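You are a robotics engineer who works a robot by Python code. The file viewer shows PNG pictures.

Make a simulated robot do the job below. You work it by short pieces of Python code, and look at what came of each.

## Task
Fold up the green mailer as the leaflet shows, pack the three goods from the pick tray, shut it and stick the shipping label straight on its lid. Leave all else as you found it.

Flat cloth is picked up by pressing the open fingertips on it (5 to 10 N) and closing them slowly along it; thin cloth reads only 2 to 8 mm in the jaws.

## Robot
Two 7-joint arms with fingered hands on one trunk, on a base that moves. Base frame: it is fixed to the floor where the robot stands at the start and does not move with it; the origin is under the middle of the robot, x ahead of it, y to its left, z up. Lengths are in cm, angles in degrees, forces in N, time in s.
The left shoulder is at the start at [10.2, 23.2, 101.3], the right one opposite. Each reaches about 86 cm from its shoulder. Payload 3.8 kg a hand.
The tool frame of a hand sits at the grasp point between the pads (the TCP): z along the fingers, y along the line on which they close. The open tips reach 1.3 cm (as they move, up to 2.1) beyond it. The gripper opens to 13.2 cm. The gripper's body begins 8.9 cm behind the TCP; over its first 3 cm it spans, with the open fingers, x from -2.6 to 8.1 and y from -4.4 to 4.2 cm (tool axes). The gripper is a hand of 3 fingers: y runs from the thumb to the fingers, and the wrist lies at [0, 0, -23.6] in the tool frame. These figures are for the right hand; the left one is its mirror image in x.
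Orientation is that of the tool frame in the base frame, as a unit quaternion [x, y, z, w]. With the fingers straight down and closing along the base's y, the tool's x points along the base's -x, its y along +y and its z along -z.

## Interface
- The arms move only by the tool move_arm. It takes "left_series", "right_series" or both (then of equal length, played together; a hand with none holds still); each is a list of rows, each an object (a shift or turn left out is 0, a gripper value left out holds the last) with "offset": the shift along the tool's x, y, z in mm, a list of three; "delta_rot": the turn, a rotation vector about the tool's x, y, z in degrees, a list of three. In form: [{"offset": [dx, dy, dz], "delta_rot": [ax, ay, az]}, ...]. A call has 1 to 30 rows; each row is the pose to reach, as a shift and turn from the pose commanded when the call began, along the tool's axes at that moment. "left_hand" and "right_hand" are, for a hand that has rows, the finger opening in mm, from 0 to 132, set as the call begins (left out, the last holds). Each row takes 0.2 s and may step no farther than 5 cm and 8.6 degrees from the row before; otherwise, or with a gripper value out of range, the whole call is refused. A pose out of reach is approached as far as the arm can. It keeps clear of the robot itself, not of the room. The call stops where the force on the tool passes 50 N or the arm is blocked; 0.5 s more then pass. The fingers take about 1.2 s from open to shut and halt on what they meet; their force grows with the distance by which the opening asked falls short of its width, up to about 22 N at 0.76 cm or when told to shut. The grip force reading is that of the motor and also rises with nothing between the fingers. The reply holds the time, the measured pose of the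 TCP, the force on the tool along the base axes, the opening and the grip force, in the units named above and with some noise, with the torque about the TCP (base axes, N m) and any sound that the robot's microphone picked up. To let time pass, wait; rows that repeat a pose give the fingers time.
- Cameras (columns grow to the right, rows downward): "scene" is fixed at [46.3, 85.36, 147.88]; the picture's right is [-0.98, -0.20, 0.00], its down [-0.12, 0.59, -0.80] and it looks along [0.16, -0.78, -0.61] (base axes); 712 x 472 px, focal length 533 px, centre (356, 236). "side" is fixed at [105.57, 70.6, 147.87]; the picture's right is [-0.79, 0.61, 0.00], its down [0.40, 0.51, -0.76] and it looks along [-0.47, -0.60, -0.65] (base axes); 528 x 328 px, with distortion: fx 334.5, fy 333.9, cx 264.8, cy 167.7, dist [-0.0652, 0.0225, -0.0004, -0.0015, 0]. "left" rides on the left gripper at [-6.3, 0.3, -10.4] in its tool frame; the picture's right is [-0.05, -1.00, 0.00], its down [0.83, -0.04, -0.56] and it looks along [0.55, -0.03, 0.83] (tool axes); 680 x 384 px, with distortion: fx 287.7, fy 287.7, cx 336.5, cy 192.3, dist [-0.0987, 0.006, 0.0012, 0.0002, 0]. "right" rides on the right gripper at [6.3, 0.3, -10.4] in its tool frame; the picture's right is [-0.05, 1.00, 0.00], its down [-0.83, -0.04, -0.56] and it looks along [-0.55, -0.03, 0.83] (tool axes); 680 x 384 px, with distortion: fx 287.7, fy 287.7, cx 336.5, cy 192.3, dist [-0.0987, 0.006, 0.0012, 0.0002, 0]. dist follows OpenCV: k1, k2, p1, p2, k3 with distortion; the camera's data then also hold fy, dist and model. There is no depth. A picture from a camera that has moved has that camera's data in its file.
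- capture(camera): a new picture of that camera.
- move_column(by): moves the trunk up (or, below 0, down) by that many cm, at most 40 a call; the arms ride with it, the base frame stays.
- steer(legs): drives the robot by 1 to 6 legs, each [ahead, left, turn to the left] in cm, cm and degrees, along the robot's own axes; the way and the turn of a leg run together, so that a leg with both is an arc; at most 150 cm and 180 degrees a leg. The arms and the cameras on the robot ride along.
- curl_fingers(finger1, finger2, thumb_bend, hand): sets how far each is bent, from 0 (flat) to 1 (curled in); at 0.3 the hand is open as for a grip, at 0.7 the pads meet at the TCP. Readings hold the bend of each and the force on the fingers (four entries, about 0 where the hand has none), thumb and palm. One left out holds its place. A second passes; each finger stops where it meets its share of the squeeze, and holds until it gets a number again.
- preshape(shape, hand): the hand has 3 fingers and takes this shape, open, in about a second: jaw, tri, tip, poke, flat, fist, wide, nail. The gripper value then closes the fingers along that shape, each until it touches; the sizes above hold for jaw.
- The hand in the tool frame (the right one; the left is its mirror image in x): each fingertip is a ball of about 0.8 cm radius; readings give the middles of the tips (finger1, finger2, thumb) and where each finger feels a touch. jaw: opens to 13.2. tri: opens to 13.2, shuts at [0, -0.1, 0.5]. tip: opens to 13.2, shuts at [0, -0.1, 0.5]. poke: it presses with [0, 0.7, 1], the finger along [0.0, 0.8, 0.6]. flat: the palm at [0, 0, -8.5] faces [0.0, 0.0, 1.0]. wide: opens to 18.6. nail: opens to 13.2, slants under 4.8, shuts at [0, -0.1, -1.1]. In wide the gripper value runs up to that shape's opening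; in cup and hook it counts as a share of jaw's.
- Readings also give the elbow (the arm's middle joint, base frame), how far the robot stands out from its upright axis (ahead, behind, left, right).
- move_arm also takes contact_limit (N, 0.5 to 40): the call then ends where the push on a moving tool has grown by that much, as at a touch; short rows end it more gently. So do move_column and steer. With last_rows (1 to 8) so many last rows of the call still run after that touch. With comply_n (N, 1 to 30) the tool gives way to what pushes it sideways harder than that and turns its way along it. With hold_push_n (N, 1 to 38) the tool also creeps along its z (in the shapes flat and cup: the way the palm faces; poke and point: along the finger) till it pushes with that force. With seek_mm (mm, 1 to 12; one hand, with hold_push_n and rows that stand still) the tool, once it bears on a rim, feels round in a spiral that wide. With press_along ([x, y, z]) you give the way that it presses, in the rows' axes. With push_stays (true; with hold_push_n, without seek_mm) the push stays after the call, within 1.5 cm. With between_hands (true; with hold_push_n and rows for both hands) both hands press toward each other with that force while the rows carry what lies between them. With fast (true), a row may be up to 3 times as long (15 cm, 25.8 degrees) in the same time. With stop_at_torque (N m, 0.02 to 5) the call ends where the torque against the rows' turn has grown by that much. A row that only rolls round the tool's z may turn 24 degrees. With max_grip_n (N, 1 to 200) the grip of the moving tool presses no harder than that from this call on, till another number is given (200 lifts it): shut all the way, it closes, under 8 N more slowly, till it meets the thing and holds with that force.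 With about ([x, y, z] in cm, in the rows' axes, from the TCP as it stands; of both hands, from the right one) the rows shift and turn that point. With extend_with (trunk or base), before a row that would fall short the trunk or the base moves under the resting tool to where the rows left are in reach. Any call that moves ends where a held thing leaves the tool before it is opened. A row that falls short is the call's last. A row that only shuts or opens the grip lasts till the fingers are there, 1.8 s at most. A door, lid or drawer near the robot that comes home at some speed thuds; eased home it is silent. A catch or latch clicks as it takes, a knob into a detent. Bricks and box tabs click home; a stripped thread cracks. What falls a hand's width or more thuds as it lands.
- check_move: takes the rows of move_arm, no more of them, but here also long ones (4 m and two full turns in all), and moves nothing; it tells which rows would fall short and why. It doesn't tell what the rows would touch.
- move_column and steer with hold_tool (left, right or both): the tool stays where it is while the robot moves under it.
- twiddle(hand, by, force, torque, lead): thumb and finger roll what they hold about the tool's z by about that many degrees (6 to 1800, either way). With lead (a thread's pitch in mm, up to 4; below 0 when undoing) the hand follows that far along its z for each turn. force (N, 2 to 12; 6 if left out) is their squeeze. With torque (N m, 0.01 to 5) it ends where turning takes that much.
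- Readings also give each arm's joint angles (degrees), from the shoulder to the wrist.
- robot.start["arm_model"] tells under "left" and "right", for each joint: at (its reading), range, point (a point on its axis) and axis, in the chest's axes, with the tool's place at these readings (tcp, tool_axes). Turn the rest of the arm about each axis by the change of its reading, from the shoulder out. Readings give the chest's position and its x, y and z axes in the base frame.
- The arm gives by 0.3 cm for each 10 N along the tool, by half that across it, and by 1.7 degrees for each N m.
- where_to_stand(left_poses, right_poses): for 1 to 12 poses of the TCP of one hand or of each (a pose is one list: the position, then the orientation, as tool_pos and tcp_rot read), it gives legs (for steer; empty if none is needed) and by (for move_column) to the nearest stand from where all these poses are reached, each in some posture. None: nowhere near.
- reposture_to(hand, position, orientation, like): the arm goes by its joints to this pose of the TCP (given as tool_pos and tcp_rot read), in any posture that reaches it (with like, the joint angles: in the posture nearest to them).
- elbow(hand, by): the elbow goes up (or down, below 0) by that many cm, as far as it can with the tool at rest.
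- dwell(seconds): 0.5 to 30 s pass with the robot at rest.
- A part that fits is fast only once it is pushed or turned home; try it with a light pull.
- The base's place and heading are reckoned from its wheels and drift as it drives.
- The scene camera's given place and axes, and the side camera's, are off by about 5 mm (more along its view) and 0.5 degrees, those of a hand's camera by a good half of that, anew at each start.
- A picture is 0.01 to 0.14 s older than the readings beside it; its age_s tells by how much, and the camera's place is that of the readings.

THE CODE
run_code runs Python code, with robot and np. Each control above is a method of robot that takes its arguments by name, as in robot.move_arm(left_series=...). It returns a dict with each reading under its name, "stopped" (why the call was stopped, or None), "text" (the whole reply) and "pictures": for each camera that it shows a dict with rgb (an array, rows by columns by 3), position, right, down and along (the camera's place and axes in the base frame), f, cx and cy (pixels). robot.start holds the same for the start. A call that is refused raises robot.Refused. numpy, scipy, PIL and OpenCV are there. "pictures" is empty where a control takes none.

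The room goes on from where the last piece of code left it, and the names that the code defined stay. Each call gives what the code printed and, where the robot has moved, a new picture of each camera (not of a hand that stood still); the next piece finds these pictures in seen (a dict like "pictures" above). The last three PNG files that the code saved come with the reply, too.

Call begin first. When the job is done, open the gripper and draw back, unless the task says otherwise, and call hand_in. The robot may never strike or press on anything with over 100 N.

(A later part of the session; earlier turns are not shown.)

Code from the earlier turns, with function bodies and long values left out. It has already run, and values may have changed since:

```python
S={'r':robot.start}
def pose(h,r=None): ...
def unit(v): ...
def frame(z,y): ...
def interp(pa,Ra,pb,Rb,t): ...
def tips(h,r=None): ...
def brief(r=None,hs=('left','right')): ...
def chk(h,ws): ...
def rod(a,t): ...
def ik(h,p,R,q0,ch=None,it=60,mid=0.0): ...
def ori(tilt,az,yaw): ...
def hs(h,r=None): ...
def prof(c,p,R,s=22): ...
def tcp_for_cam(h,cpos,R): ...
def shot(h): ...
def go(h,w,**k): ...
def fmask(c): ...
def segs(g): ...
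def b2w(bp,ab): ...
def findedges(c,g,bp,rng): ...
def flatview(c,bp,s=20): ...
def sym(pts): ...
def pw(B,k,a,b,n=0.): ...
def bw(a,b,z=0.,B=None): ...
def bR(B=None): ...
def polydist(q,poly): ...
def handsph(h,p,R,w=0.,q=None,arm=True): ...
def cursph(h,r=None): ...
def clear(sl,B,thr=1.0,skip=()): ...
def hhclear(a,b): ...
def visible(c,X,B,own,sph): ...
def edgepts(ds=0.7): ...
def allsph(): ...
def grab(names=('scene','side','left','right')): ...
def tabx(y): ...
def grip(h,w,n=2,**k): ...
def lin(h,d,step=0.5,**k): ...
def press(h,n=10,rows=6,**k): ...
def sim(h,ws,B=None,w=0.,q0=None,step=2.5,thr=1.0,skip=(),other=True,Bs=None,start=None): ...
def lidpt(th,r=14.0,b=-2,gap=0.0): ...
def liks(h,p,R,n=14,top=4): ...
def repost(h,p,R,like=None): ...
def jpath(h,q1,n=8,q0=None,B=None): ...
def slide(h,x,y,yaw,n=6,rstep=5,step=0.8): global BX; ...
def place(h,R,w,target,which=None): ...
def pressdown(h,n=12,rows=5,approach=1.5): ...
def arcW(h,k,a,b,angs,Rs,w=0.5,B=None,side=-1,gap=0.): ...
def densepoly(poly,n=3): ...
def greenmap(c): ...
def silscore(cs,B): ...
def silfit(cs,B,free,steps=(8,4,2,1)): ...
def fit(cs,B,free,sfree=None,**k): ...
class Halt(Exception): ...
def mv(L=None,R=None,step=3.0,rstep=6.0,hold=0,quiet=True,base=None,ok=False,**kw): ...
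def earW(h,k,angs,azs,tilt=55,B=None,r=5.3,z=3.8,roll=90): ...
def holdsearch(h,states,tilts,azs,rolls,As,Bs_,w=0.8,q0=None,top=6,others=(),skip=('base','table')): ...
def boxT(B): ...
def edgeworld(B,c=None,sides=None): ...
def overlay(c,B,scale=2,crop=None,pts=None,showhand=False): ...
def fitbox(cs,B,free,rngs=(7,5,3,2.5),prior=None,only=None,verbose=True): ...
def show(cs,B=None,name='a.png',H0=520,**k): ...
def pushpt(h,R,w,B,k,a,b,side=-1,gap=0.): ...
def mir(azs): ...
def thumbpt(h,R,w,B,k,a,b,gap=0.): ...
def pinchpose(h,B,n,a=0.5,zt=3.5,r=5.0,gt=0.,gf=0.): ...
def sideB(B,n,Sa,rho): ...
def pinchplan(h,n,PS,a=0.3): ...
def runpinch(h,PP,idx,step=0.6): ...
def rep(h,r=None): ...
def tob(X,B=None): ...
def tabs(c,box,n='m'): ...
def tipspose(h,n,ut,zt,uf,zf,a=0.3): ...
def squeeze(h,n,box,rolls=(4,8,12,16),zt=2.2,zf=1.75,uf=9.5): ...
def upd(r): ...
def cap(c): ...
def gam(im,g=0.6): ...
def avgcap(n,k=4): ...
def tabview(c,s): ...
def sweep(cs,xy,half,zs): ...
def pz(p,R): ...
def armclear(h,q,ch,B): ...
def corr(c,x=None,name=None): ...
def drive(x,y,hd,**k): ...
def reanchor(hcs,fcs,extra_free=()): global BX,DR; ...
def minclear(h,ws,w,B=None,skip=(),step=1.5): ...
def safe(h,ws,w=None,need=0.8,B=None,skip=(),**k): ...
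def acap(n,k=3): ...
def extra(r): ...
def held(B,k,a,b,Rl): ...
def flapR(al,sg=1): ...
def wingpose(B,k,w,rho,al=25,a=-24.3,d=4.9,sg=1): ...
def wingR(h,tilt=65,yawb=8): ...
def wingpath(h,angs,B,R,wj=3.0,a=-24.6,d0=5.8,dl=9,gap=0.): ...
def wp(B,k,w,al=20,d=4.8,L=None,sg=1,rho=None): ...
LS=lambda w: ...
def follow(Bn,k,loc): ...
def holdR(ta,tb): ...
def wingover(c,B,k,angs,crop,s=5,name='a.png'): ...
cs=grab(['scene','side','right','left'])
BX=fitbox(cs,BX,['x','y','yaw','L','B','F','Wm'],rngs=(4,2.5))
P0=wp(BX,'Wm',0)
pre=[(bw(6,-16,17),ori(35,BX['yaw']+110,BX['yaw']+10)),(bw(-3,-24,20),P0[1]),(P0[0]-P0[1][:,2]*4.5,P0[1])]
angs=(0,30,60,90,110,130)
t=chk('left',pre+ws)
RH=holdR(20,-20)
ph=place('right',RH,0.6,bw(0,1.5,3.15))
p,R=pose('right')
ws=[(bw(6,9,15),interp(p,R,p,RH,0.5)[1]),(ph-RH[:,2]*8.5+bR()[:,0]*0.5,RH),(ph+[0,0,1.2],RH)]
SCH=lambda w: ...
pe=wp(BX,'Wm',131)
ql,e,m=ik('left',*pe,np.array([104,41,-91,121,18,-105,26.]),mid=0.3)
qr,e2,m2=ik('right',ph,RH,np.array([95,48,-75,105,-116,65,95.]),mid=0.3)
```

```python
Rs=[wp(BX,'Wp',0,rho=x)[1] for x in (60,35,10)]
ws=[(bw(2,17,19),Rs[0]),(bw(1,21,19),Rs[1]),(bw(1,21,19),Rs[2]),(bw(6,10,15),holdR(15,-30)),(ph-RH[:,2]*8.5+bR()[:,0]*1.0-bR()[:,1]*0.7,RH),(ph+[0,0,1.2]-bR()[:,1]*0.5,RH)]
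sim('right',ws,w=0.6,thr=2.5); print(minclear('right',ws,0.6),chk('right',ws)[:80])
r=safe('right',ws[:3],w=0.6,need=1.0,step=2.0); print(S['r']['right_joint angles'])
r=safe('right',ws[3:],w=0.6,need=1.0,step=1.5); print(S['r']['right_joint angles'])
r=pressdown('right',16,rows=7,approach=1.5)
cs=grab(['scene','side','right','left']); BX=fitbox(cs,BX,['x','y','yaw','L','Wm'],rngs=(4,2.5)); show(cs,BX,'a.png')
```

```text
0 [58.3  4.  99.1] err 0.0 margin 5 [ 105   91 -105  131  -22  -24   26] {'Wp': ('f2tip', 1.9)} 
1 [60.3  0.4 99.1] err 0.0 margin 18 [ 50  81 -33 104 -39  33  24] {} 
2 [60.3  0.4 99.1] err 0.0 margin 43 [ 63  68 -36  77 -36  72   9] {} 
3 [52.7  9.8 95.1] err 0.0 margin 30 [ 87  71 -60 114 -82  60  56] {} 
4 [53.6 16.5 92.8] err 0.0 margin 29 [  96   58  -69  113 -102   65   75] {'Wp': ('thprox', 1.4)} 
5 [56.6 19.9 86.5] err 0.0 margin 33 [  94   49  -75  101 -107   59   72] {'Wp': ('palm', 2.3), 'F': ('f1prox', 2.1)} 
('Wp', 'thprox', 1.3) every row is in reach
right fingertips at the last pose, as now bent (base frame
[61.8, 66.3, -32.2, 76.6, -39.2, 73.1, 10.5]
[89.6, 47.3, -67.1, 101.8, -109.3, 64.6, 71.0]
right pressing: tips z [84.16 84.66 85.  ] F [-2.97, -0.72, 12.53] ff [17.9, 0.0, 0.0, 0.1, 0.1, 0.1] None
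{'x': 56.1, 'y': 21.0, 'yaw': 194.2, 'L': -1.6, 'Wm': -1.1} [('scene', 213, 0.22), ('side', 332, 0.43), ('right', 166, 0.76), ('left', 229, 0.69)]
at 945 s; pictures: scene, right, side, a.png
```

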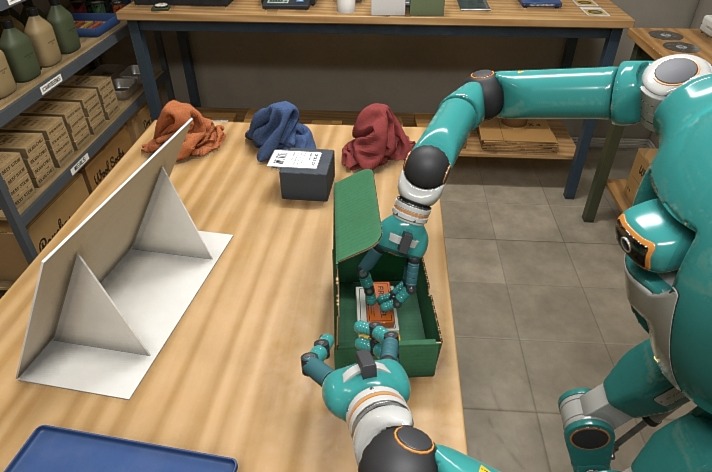

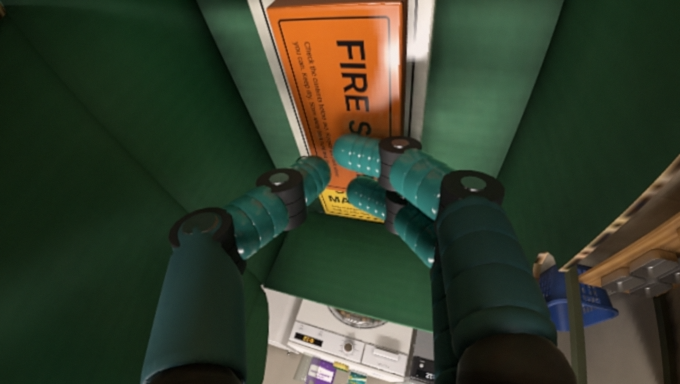

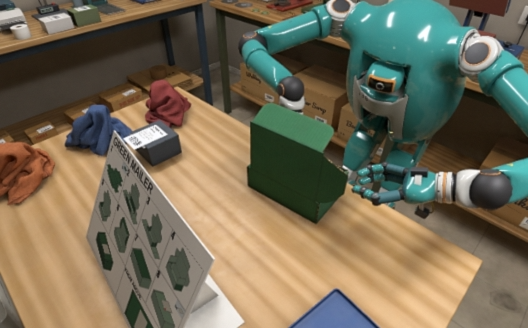

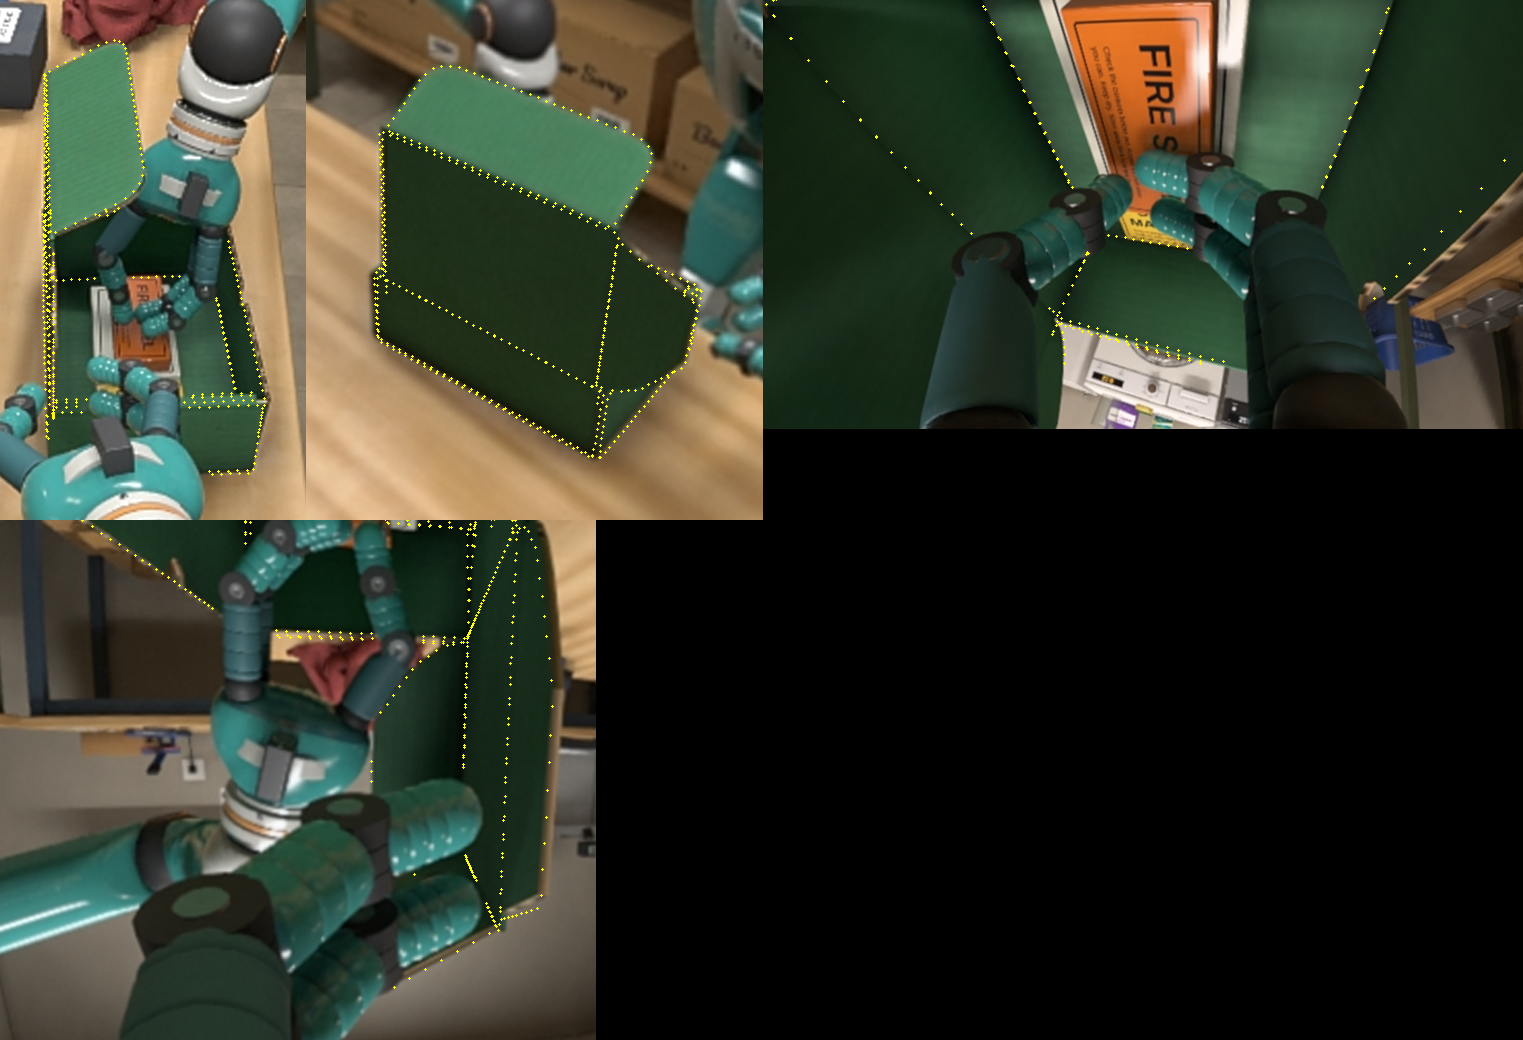

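```python
B0=dict(BX,Wm=0.)
r=go('left',[wp(B0,'Wm',0,d=4.7)],step=0.6,contact_limit=2.5)
r=grip('left',0,n=5,max_grip_n=200); brief()
r=go('left',[wp(B0,'Wm',w,d=4.7) for w in np.arange(4,61,4)],ok=True); brief(); print(S['r']['left_joint angles'])
cs=grab(['scene','side','left','right'])
B2=fitbox(cs,dict(B0,Wm=52,L=0),['L','Wm'],rngs=(9,6,4,2.5)); B2=fitbox(cs,B2,['x','y','yaw','L','Wm'],rngs=(4,2.5)); show(cs,B2,'a.png')
```

```text
t 949.8 stopped: None {}
  left [59.27 37.89 97.07] z [ 0.39 -0.86 -0.34] y [-0.91 -0.41 -0.02] F [-0.8, -2.4, 0.2] w 0.01 g 21.5 ff [10.4, 9.5, 0.0, 0.0, 19.3, 0.0]
  right [56.79 19.97 85.42] z [ 0.25  0.4  -0.88] y [-0.94 -0.12 -0.32] F [4.6, 0.5, 17.1] w 0.55 g 0.0 ff [16.7, 0.1, 0.0, 0.1, 0.0, 0.1]
t 953.4 stopped: None {}
  left [55.36 34.77 97.  ] z [ 0.89 -0.31 -0.32] y [-0.34 -0.94 -0.02] F [-1.0, 3.3, 1.4] w 0.01 g 22.3 ff [12.2, 8.6, 0.1, 0.0, 22.9, 0.0]
  right [56.68 20.14 85.4 ] z [ 0.24  0.4  -0.89] y [-0.94 -0.12 -0.31] F [2.2, -1.2, 17.8] w 0.65 g 0.0 ff [16.4, 0.0, 0.0, 0.1, 0.0, 0.1]
[117.1, 78.5, -119.6, 134.8, -14.8, -49.6, 28.7]
{'L': -2.0, 'Wm': 57.7} [('scene', 224, 0.49), ('side', 349, 0.53), ('left', 95, 1.01), ('right', 132, 1.18)]
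{'x': 55.8, 'y': 20.8, 'yaw': 194.7, 'L': -3.2, 'Wm': 54.0} [('scene', 236, 0.51), ('side', 351, 0.4), ('left', 92, 1.35), ('right', 165, 0.73)]
at 953 s; pictures: scene, right, left, side, a.png
```

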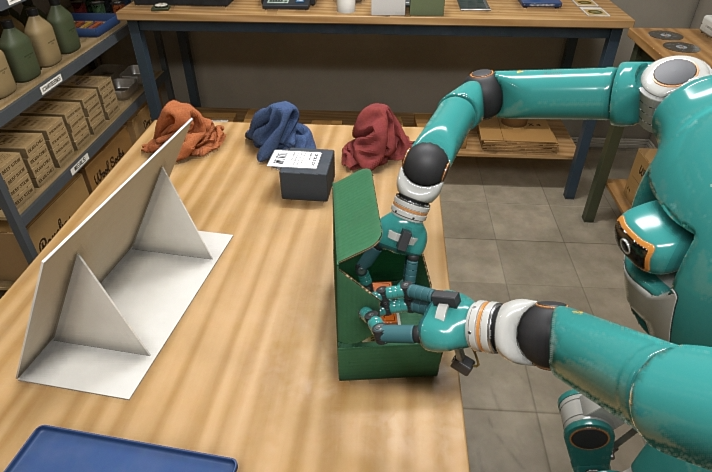

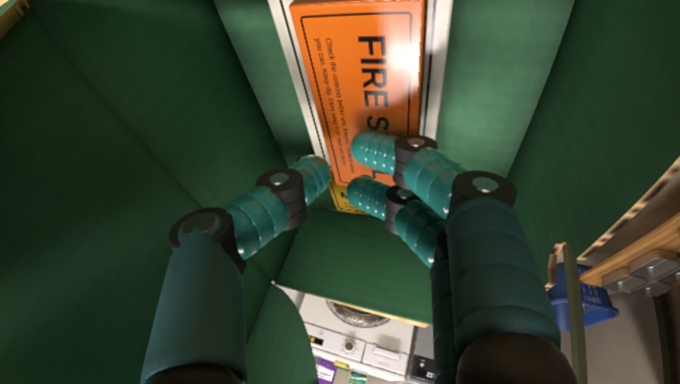

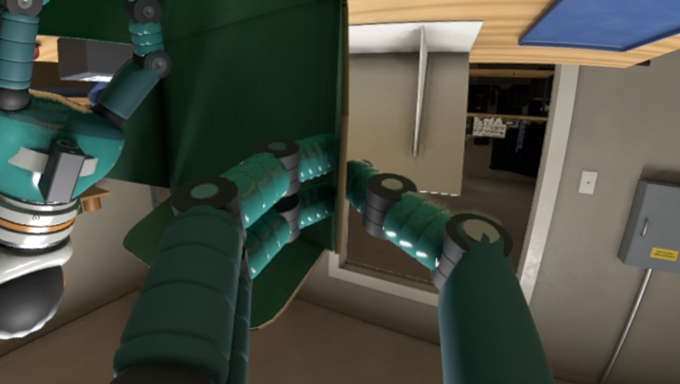

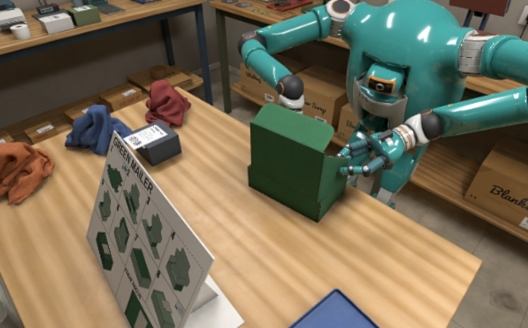

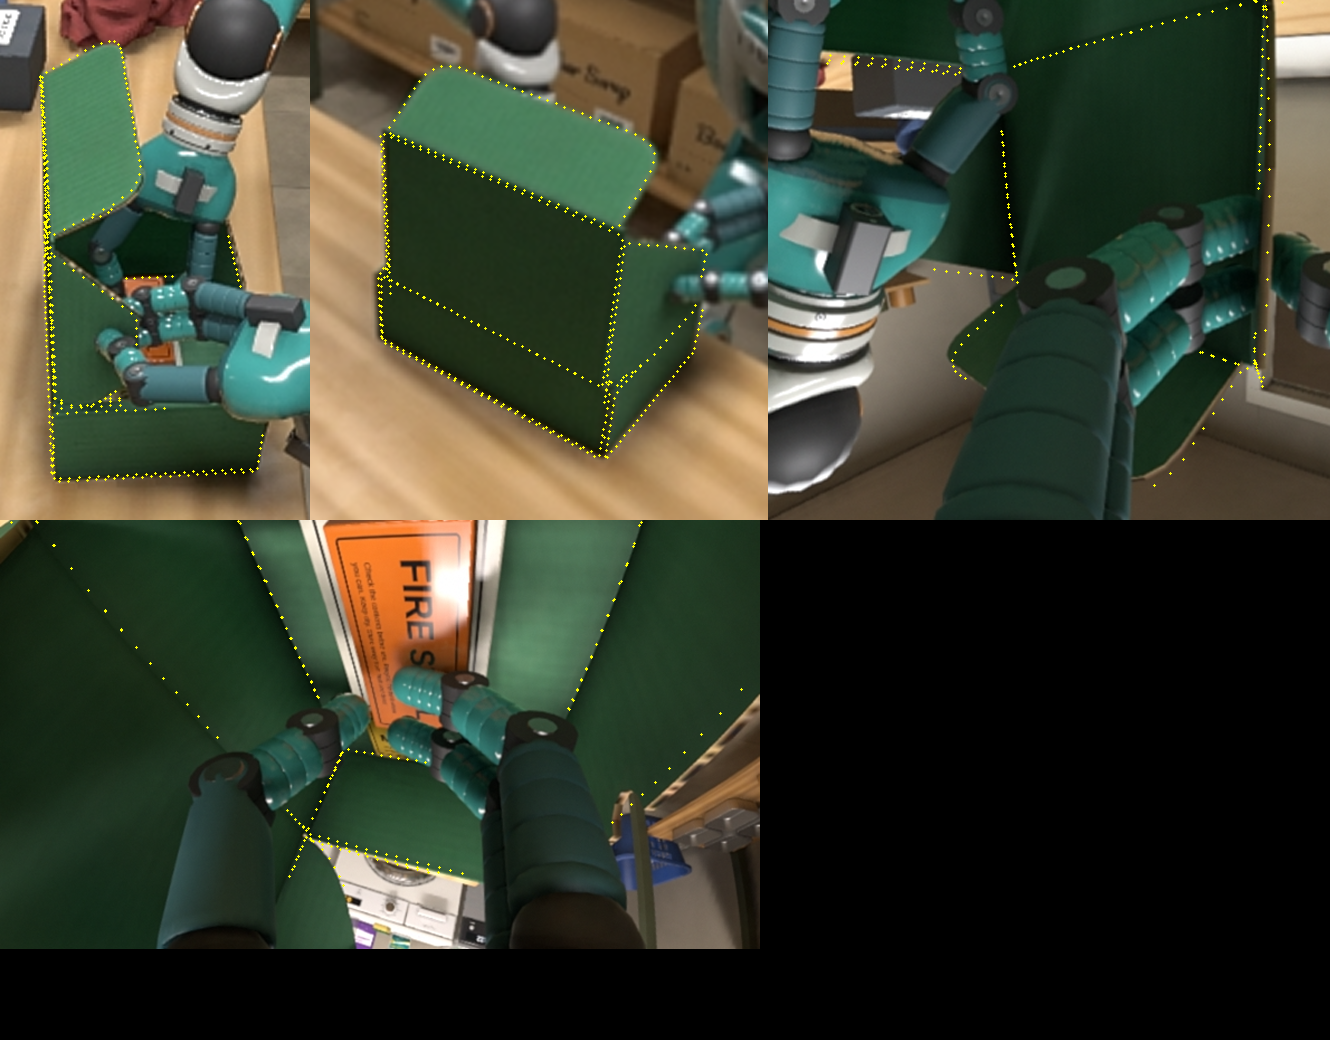

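```python
B1=dict(B0,x=B2['x']+0.1,y=B2['y']+0.05,yaw=194.4)
ws=[wp(B1,'Wm',w,d=4.7) for w in np.arange(65,131,5)]
print(minclear('left',ws[::3]+ws[-1:],0.2,B=B1,skip=('Wm',)), chk('left',ws)[:100])
r=go('left',ws,ok=True,max_grip_n=17); brief(); print(S['r']['left_joint angles'], S['r']['left_ft_torque'])
cs=grab(['scene','side','left','right'])
B2=fitbox(cs,dict(B1,Wm=127),['L','Wm'],rngs=(9,6,4,2.5)); B2=fitbox(cs,B2,['x','y','yaw','L','Wm'],rngs=(4,2.5)); show(cs,B2,'a.png')
```

```text
('L', 'f2tip', 2.4) every row is in reach
left fingertips at the last pose, as now bent (base frame): [[57.4, 28.0, 95.6
t 956.5 stopped: None {}
  left [56.94 29.1  97.12] z [ 0.9   0.29 -0.32] y [ 0.31 -0.95 -0.  ] F [-2.7, 5.4, 3.9] w 0.05 g 17.0 ff [12.8, 6.2, 0.1, 0.0, 24.4, 0.0]
  right [56.41 19.9  85.4 ] z [ 0.24  0.39 -0.89] y [-0.94 -0.12 -0.31] F [0.2, -0.8, 15.2] w 0.56 g 0.1 ff [15.0, 0.0, 0.0, 0.1, 0.0, 0.1]
[114.6, 41.9, -103.1, 123.7, 23.9, -103.6, 35.7] [-0.09, -0.04, 0.17]
{'L': -3.9, 'Wm': 127.7} [('scene', 316, 0.46), ('side', 417, 0.52), ('left', 106, 0.76), ('right', 167, 1.37)]
{'x': 55.8, 'y': 20.7, 'yaw': 194.8, 'L': -4.4, 'Wm': 127.1} [('scene', 305, 0.4), ('side', 424, 0.45), ('left', 105, 0.58), ('right', 170, 0.48)]
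at 957 s; pictures: scene, left, side, a.png
```

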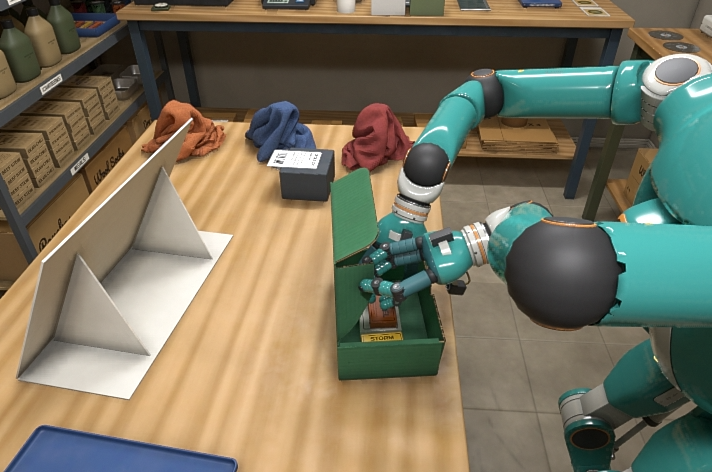

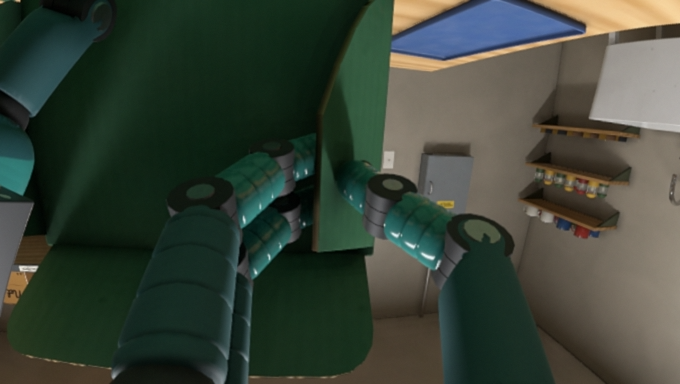

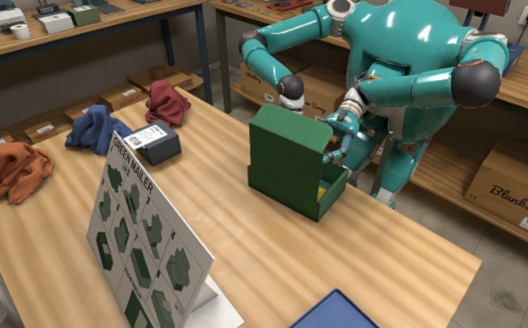

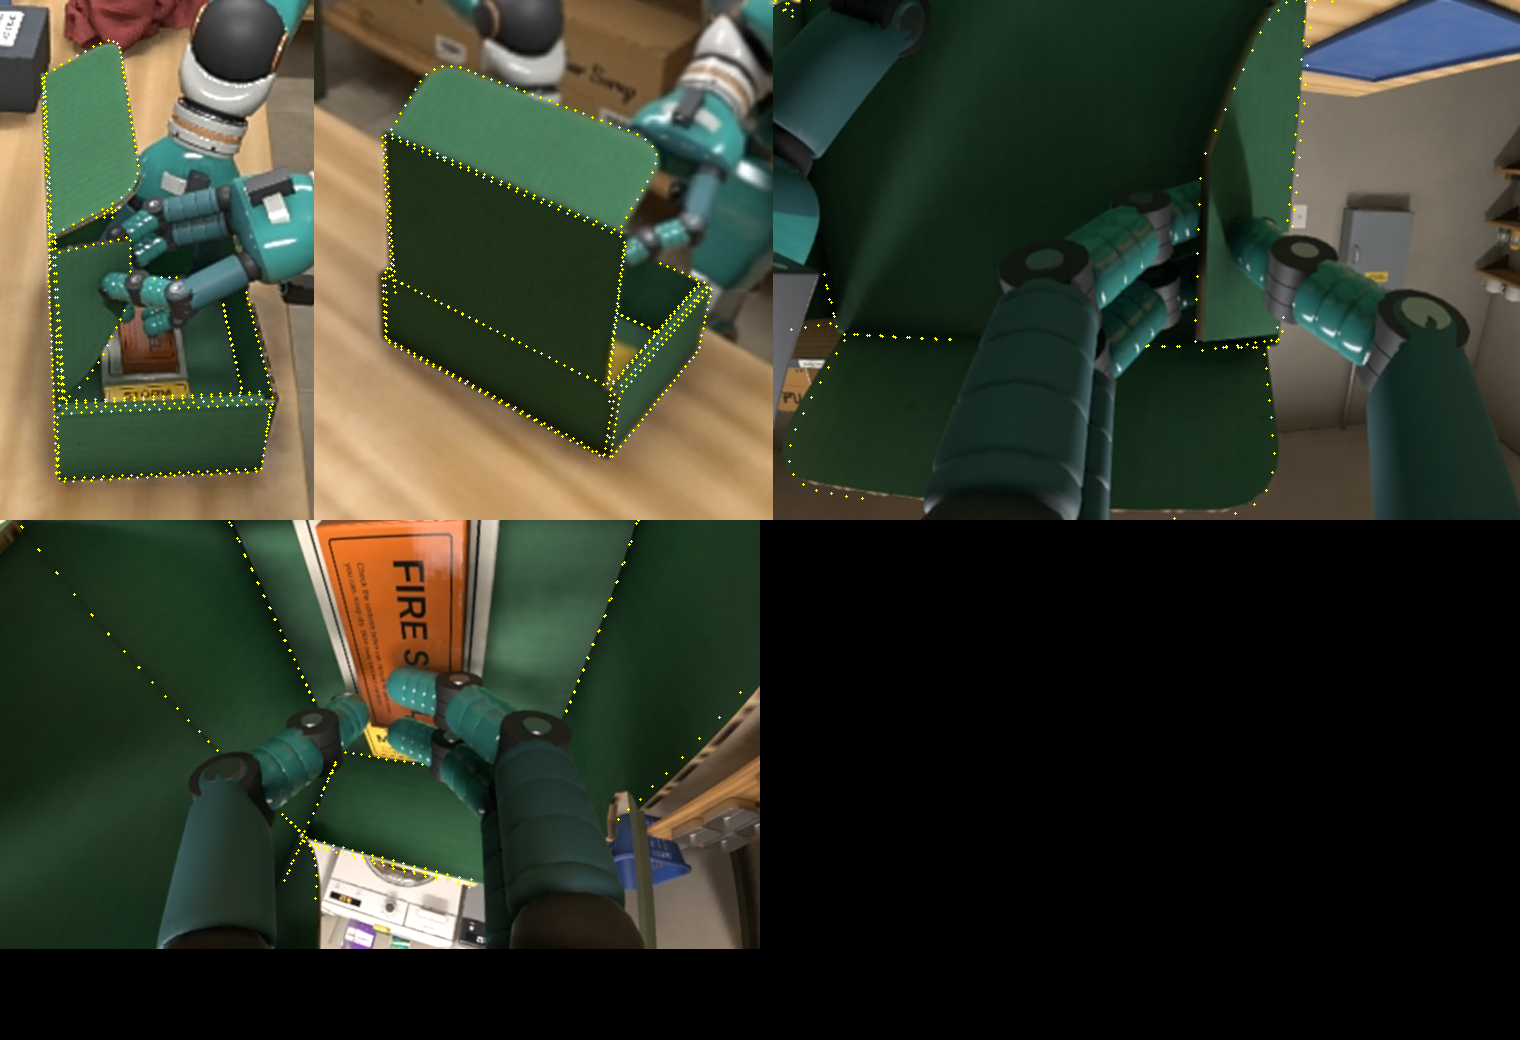

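```python
r=go('left',[wp(B1,'Wm',w,d=4.7) for w in (133,135)],ok=True)
r=upd(robot.dwell(seconds=2.5))
r=go('left',[wp(B1,'Wm',w,d=4.7) for w in np.arange(130,96,-5.5)],ok=True,hold=2); print(r.get('left_mean force'))
r=grip('left',32,n=4)
cs=grab(['scene','side','left','right'])
BX=fitbox(cs,dict(B1,Wm=95),['x','y','yaw','L','Wm'],rngs=(6,4,2.5)); show(cs,BX,'b.png')
wingover(cs[2],BX,'Wm',(90,95,100),(290,0,390,270),4);
```

```text
[-1.33, 1.57, 2.94]
{'x': 55.8, 'y': 20.7, 'yaw': 194.4, 'L': -3.8, 'Wm': 94.8} [('scene', 292, 0.48), ('side', 438, 0.45), ('left', 163, 0.67), ('right', 172, 0.62)]
at 964 s; pictures: scene, left, side, b.png, a.png
```

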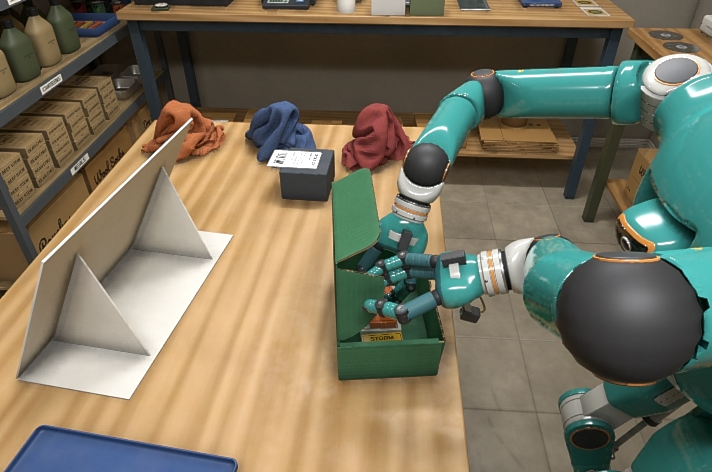

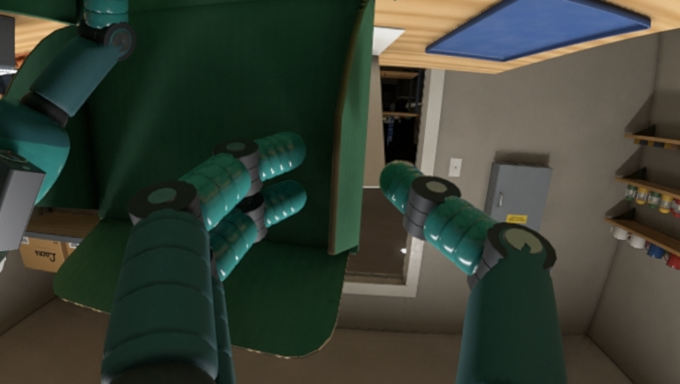

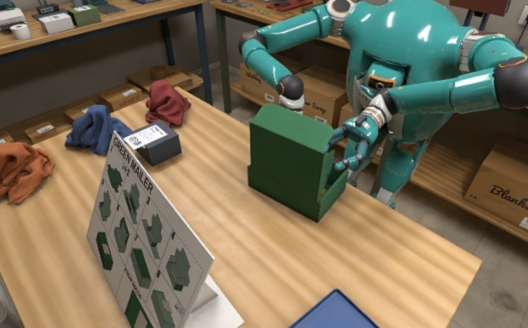

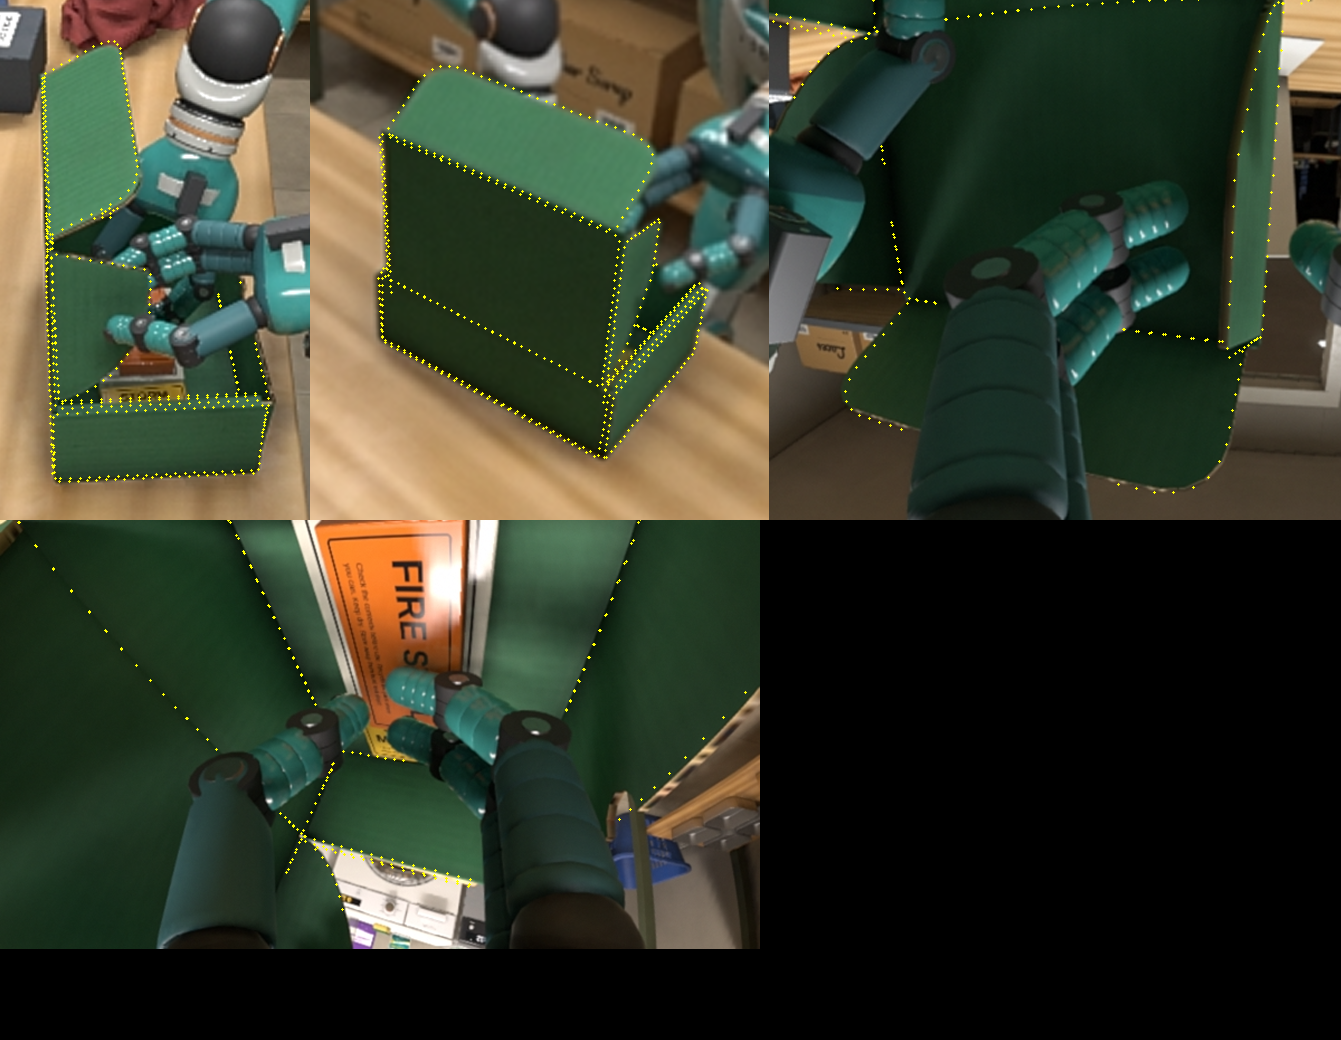

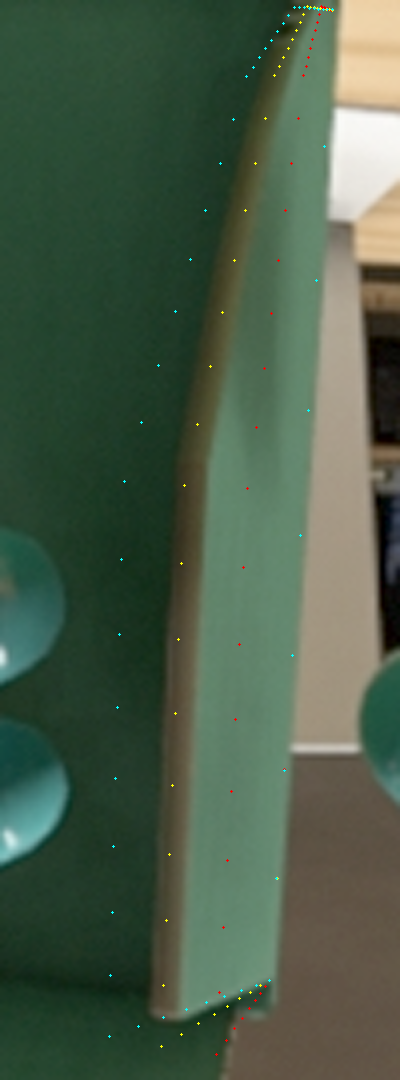

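```python
BX.update(Wm=94.7,Wp=94.5)
p,R=pose('left'); r=go('left',[(p-R[:,2]*4.0,R)],step=0.8,contact_limit=3)
p,R=pose('right'); r=go('right',[(p+[0,0,1.5],R)],step=0.3)
Rs=[wp(BX,'Wm',0,rho=x)[1] for x in (60,35,10)]
def Ra(t=25):
    Rb_=bR(); z=unit(Rb_[:,1]*np.tan(np.radians(t))-np.array([0,0,1.])); return frame(z,-Rb_[:,1])
RA=Ra(25)
ws=[(bw(2,-17,19),Rs[0]),(bw(0,-22,19),Rs[1]),(bw(-1,-22,19),Rs[2]),(bw(-4,-22,20),RA)]
sim('left',ws,w=3.2,thr=2.5); print(minclear('left',ws,3.2),chk('left',ws)[:80])
r=safe('left',ws,need=1.0,step=2.0); print(S['r']['left_joint angles'])
r=grip('left',6,n=2)
p,R=pose('right'); ws=[(p-R[:,2]*8+bR()[:,0]*1.0-bR()[:,1]*0.7,R),(bw(9,4,17),holdR(20,-15))]
r=safe('right',ws,need=0.8,step=1.5)
cs=grab(['scene','side','right','left']); BX=fitbox(cs,BX,['x','y','yaw','L','B','F','T'],rngs=(4,2.5)); show(cs,BX,'a.png')
```

```text
0 [49.6 36.6 99.1] err 5.3 margin 0 [ 110   90 -110  144   -6  -54   18] {'Wm': ('f2tip', 1.4)} 
1 [50.3 42.  99.1] err 0.4 margin 0 [ 31  98 -24 125 -52   7  49] {} 
2 [51.3 42.2 99.1] err 0.0 margin 24 [ 39  76 -14 101 -44  53  26] {} 
3 [ 54.2  43.  100.1] err 0.0 margin 28 [ 86  73 -47  90 -72  86 -43] {} 
('Wm', 'f2tip', 1.4) left hand would fall short: row 1, 2, 3, 4 (row 1: joint 4 at its end (1 is at t
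Traceback (most recent call last):
  File "code172", line 10, in <module>
    r=safe('left',ws,need=1.0,step=2.0); print(S['r']['left_joint angles'])
  File "code101", line 16, in safe
    if c[2]<need or not t.startswith('every'): raise Halt(f'{c} {t[:300]}')
                                               ^^^^^^^^^^^^^^^^^^^^^^^^^^^^
Halt: ('Wm', 'f2tip', 1.4) left hand would fall short: row 1, 2, 3, 4 (row 1: joint 4 at its end (1 is at the shoulder); short by 5.2 cm and 15.0 degrees; another posture of the arm reaches the last pose; with extend_with the robot looks for a place from which the rows are in reach)
left fingertips at the last pose, as now be
at 968 s; pictures: scene, right, left, side
```

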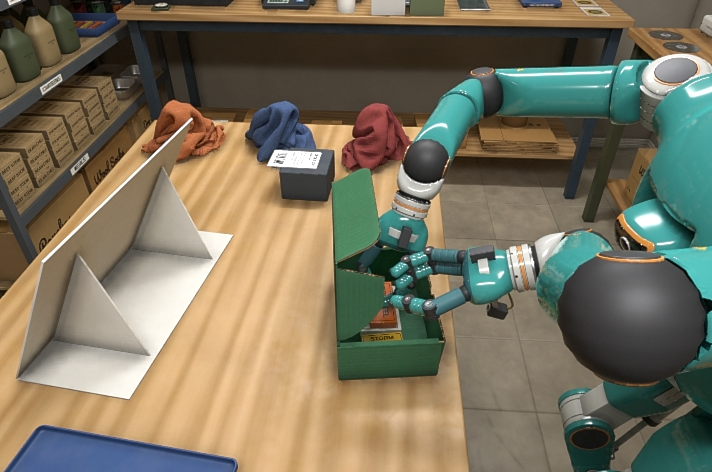

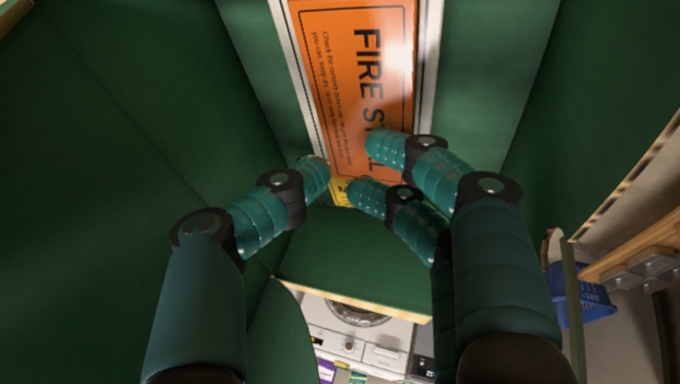

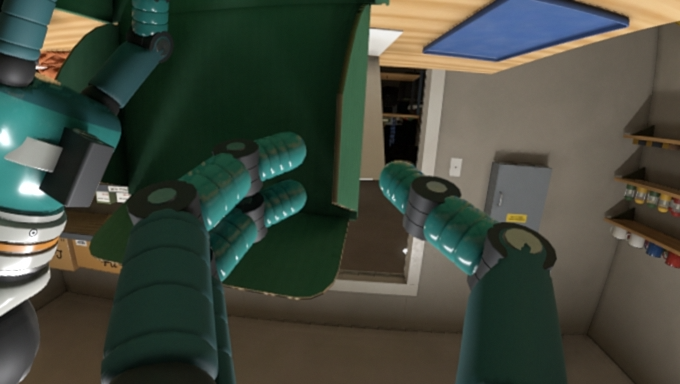

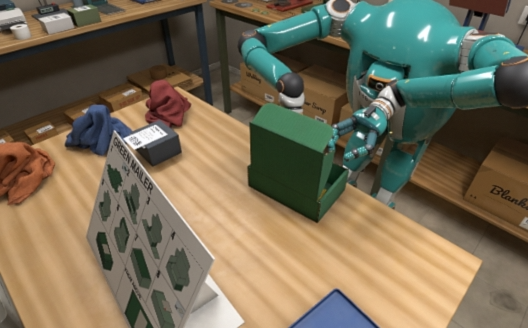

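```python
p,R=pose('left'); print(np.round(tob(p),1),S['r']['left_joint angles'])
def Rwa(rho,al): return wp(BX,'Wm',0,al=al,rho=rho)[1]
cands={'a':[(bw(1.8,-14.5,17),Rwa(85,20)),(bw(-4,-16.5,17),Rwa(62,20)),(bw(-5,-20,18),Rwa(35,20)),(bw(-4,-22,19),Rwa(10,20)),(bw(-4,-22,20),RA)],
       'b':[(bw(1.8,-14,16),Rwa(85,10)),(bw(-3,-16,16),Rwa(70,12)),(bw(-6,-18,17),Rwa(50,15)),(bw(-5,-21,19),Rwa(15,20)),(bw(-4,-22,20),RA)]}
for k,ws in cands.items():
    print(k); sim('left',ws,w=3.2,thr=2.5); print(minclear('left',ws,3.2),chk('left',ws)[:160])
```

```text
[  1.2 -10.6  17.9] [115.9, 55.3, -108.5, 141.9, 11.9, -95.9, 32.8]
a
0 [50.4 34.2 97.1] err 0.4 margin 0 [ 111   58 -106  144   13 -101   33] {'Wm': ('f2tip', 1.0)} 
1 [55.6 37.6 97.1] err 0.0 margin 0 [ 105   83 -105  136   -5  -51   19] {'Wm': ('f2mid', 1.3)} 
2 [55.6 41.3 98.1] err 0.0 margin 11 [ 67  93 -62 117 -32   5  30] {} 
3 [54.2 43.  99.1] err 0.0 margin 32 [ 57  84 -41  94 -25  49  11] {} 
4 [ 54.2  43.  100.1] err 0.0 margin 33 [ 92  75 -56  90 -68  82 -45] {} 
('Wm', 'f2tip', 1.1) every row is in reach
left fingertips at the last pose, as now bent (base frame): [[54.7, 45.2, 98.6], [52.4, 44.6, 98.6], [54.7, 40.7, 100.8]]
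b
0 [50.6 33.8 96.1] err 0.0 margin 1 [ 105   53 -110  141   -3 -111   33] {'Wm': ('f2tip', 1.1)} 
1 [54.7 36.9 96.1] err 0.0 margin 2 [ 101   74 -107  138  -16  -73   27] {'Wm': ('f2mid', 1.0)} 
2 [57.1 39.6 97.1] err 0.0 margin 8 [ 95  89 -98 126 -30 -28  33] {'Wm': ('f2mid', 2.2)} 
3 [55.4 42.2 99.1] err 0.0 margin 21 [ 46  75 -21  97 -46  48  29] {} 
4 [ 54.2  43.  100.1] err 0.0 margin 29 [ 87  73 -48  90 -72  86 -43] {} 
('Wm', 'f2mid', 1.0) every row is in reach
left fingertips at the last pose, as now bent (base frame): [[54.7, 45.2, 98.6], [52.4, 44.6, 98.6], [54.7, 40.7, 100.8]]
at 968 s; pictures: scene, side
```

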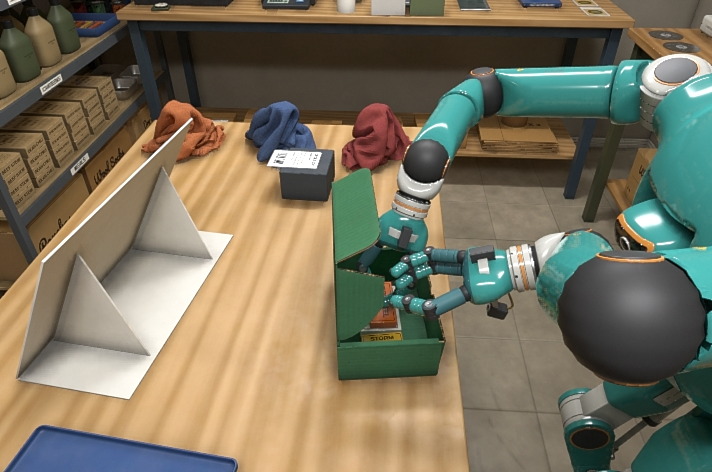

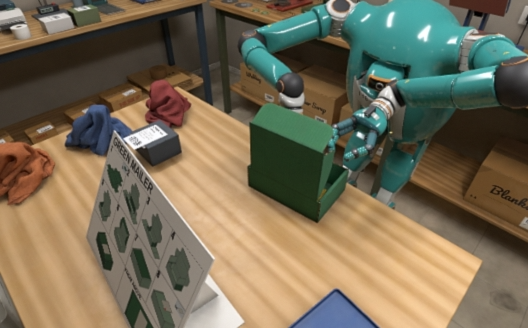

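```python
r=grip('left',6,n=3)
ws=[(bw(1.3,-13.6,16.5),Rwa(86,13)),(bw(-3,-15.5,16),Rwa(70,12)),(bw(-6,-18,17),Rwa(50,15)),(bw(-5,-21,19),Rwa(15,20)),(bw(-4,-22,20),RA)]
r=safe('left',ws,need=0.8,step=1.2); print(S['r']['left_joint angles'])
p,R=pose('right'); ws=[(p-R[:,2]*8+bR()[:,0]*1.0-bR()[:,1]*0.7,R),(bw(9,4,17),holdR(20,-15))]
r=safe('right',ws,need=0.8,step=1.5)
cs=grab(['scene','side','right','left']); BX=fitbox(cs,BX,['x','y','yaw','L','B','F','T'],rngs=(4,2.5)); show(cs,BX,'a.png')
```

```text
Traceback (most recent call last):
  File "code174", line 3, in <module>
    r=safe('left',ws,need=0.8,step=1.2); print(S['r']['left_joint angles'])
  File "code101", line 16, in safe
    if c[2]<need or not t.startswith('every'): raise Halt(f'{c} {t[:300]}')
                                               ^^^^^^^^^^^^^^^^^^^^^^^^^^^^
Halt: ('Wm', 'f2tip', 0.7) every row is in reach
left fingertips at the last pose, as now bent (base frame): [[55.0, 44.0, 99.2], [52.7, 43.4, 99.2], [54.3, 41.9, 100.2]]
at 969 s; pictures: scene, left, side
```

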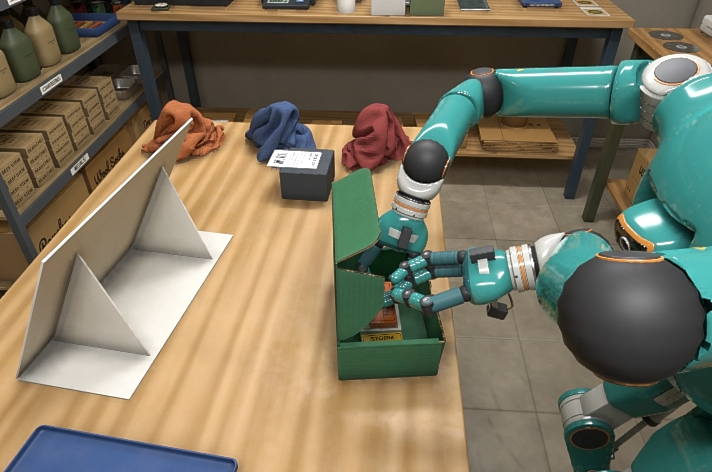

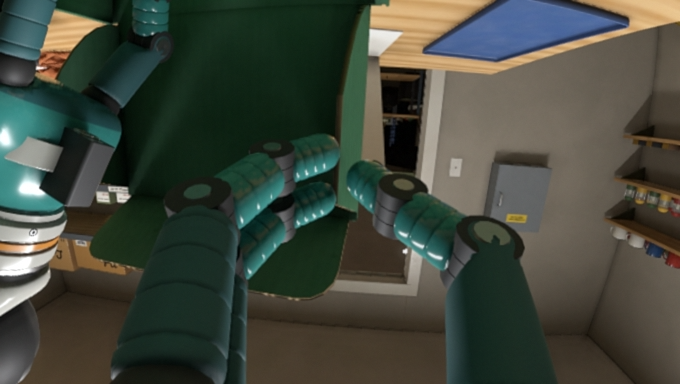

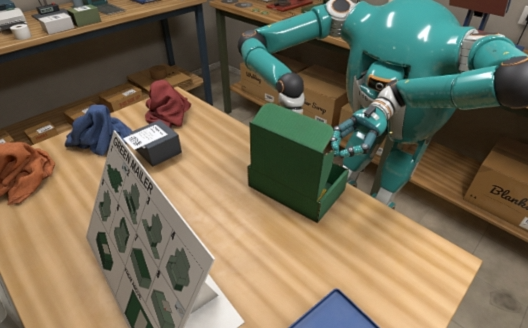

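```python
r=safe('left',ws,need=0.6,step=1.2); print(S['r']['left_joint angles'])
p,R=pose('right'); ws=[(p-R[:,2]*8+bR()[:,0]*1.0-bR()[:,1]*0.7,R),(bw(9,4,17),holdR(20,-15))]
r=safe('right',ws,need=0.7,step=1.5)
cs=grab(['scene','side','right','left']); BX=fitbox(cs,BX,['x','y','yaw','L','B','F','T'],rngs=(4,2.5)); show(cs,BX,'a.png')
```

```text
[85.9, 72.8, -46.6, 90.2, -72.0, 86.0, -43.4]
{'x': 55.9, 'y': 20.8, 'yaw': 194.5, 'L': 0.2, 'B': 90.4, 'F': 86.2, 'T': 58.8} [('scene', 110, 0.38), ('side', 437, 0.44), ('right', 235, 0.92), ('left', 402, 1.06)]
at 981 s; pictures: scene, right, left, side, a.png
```

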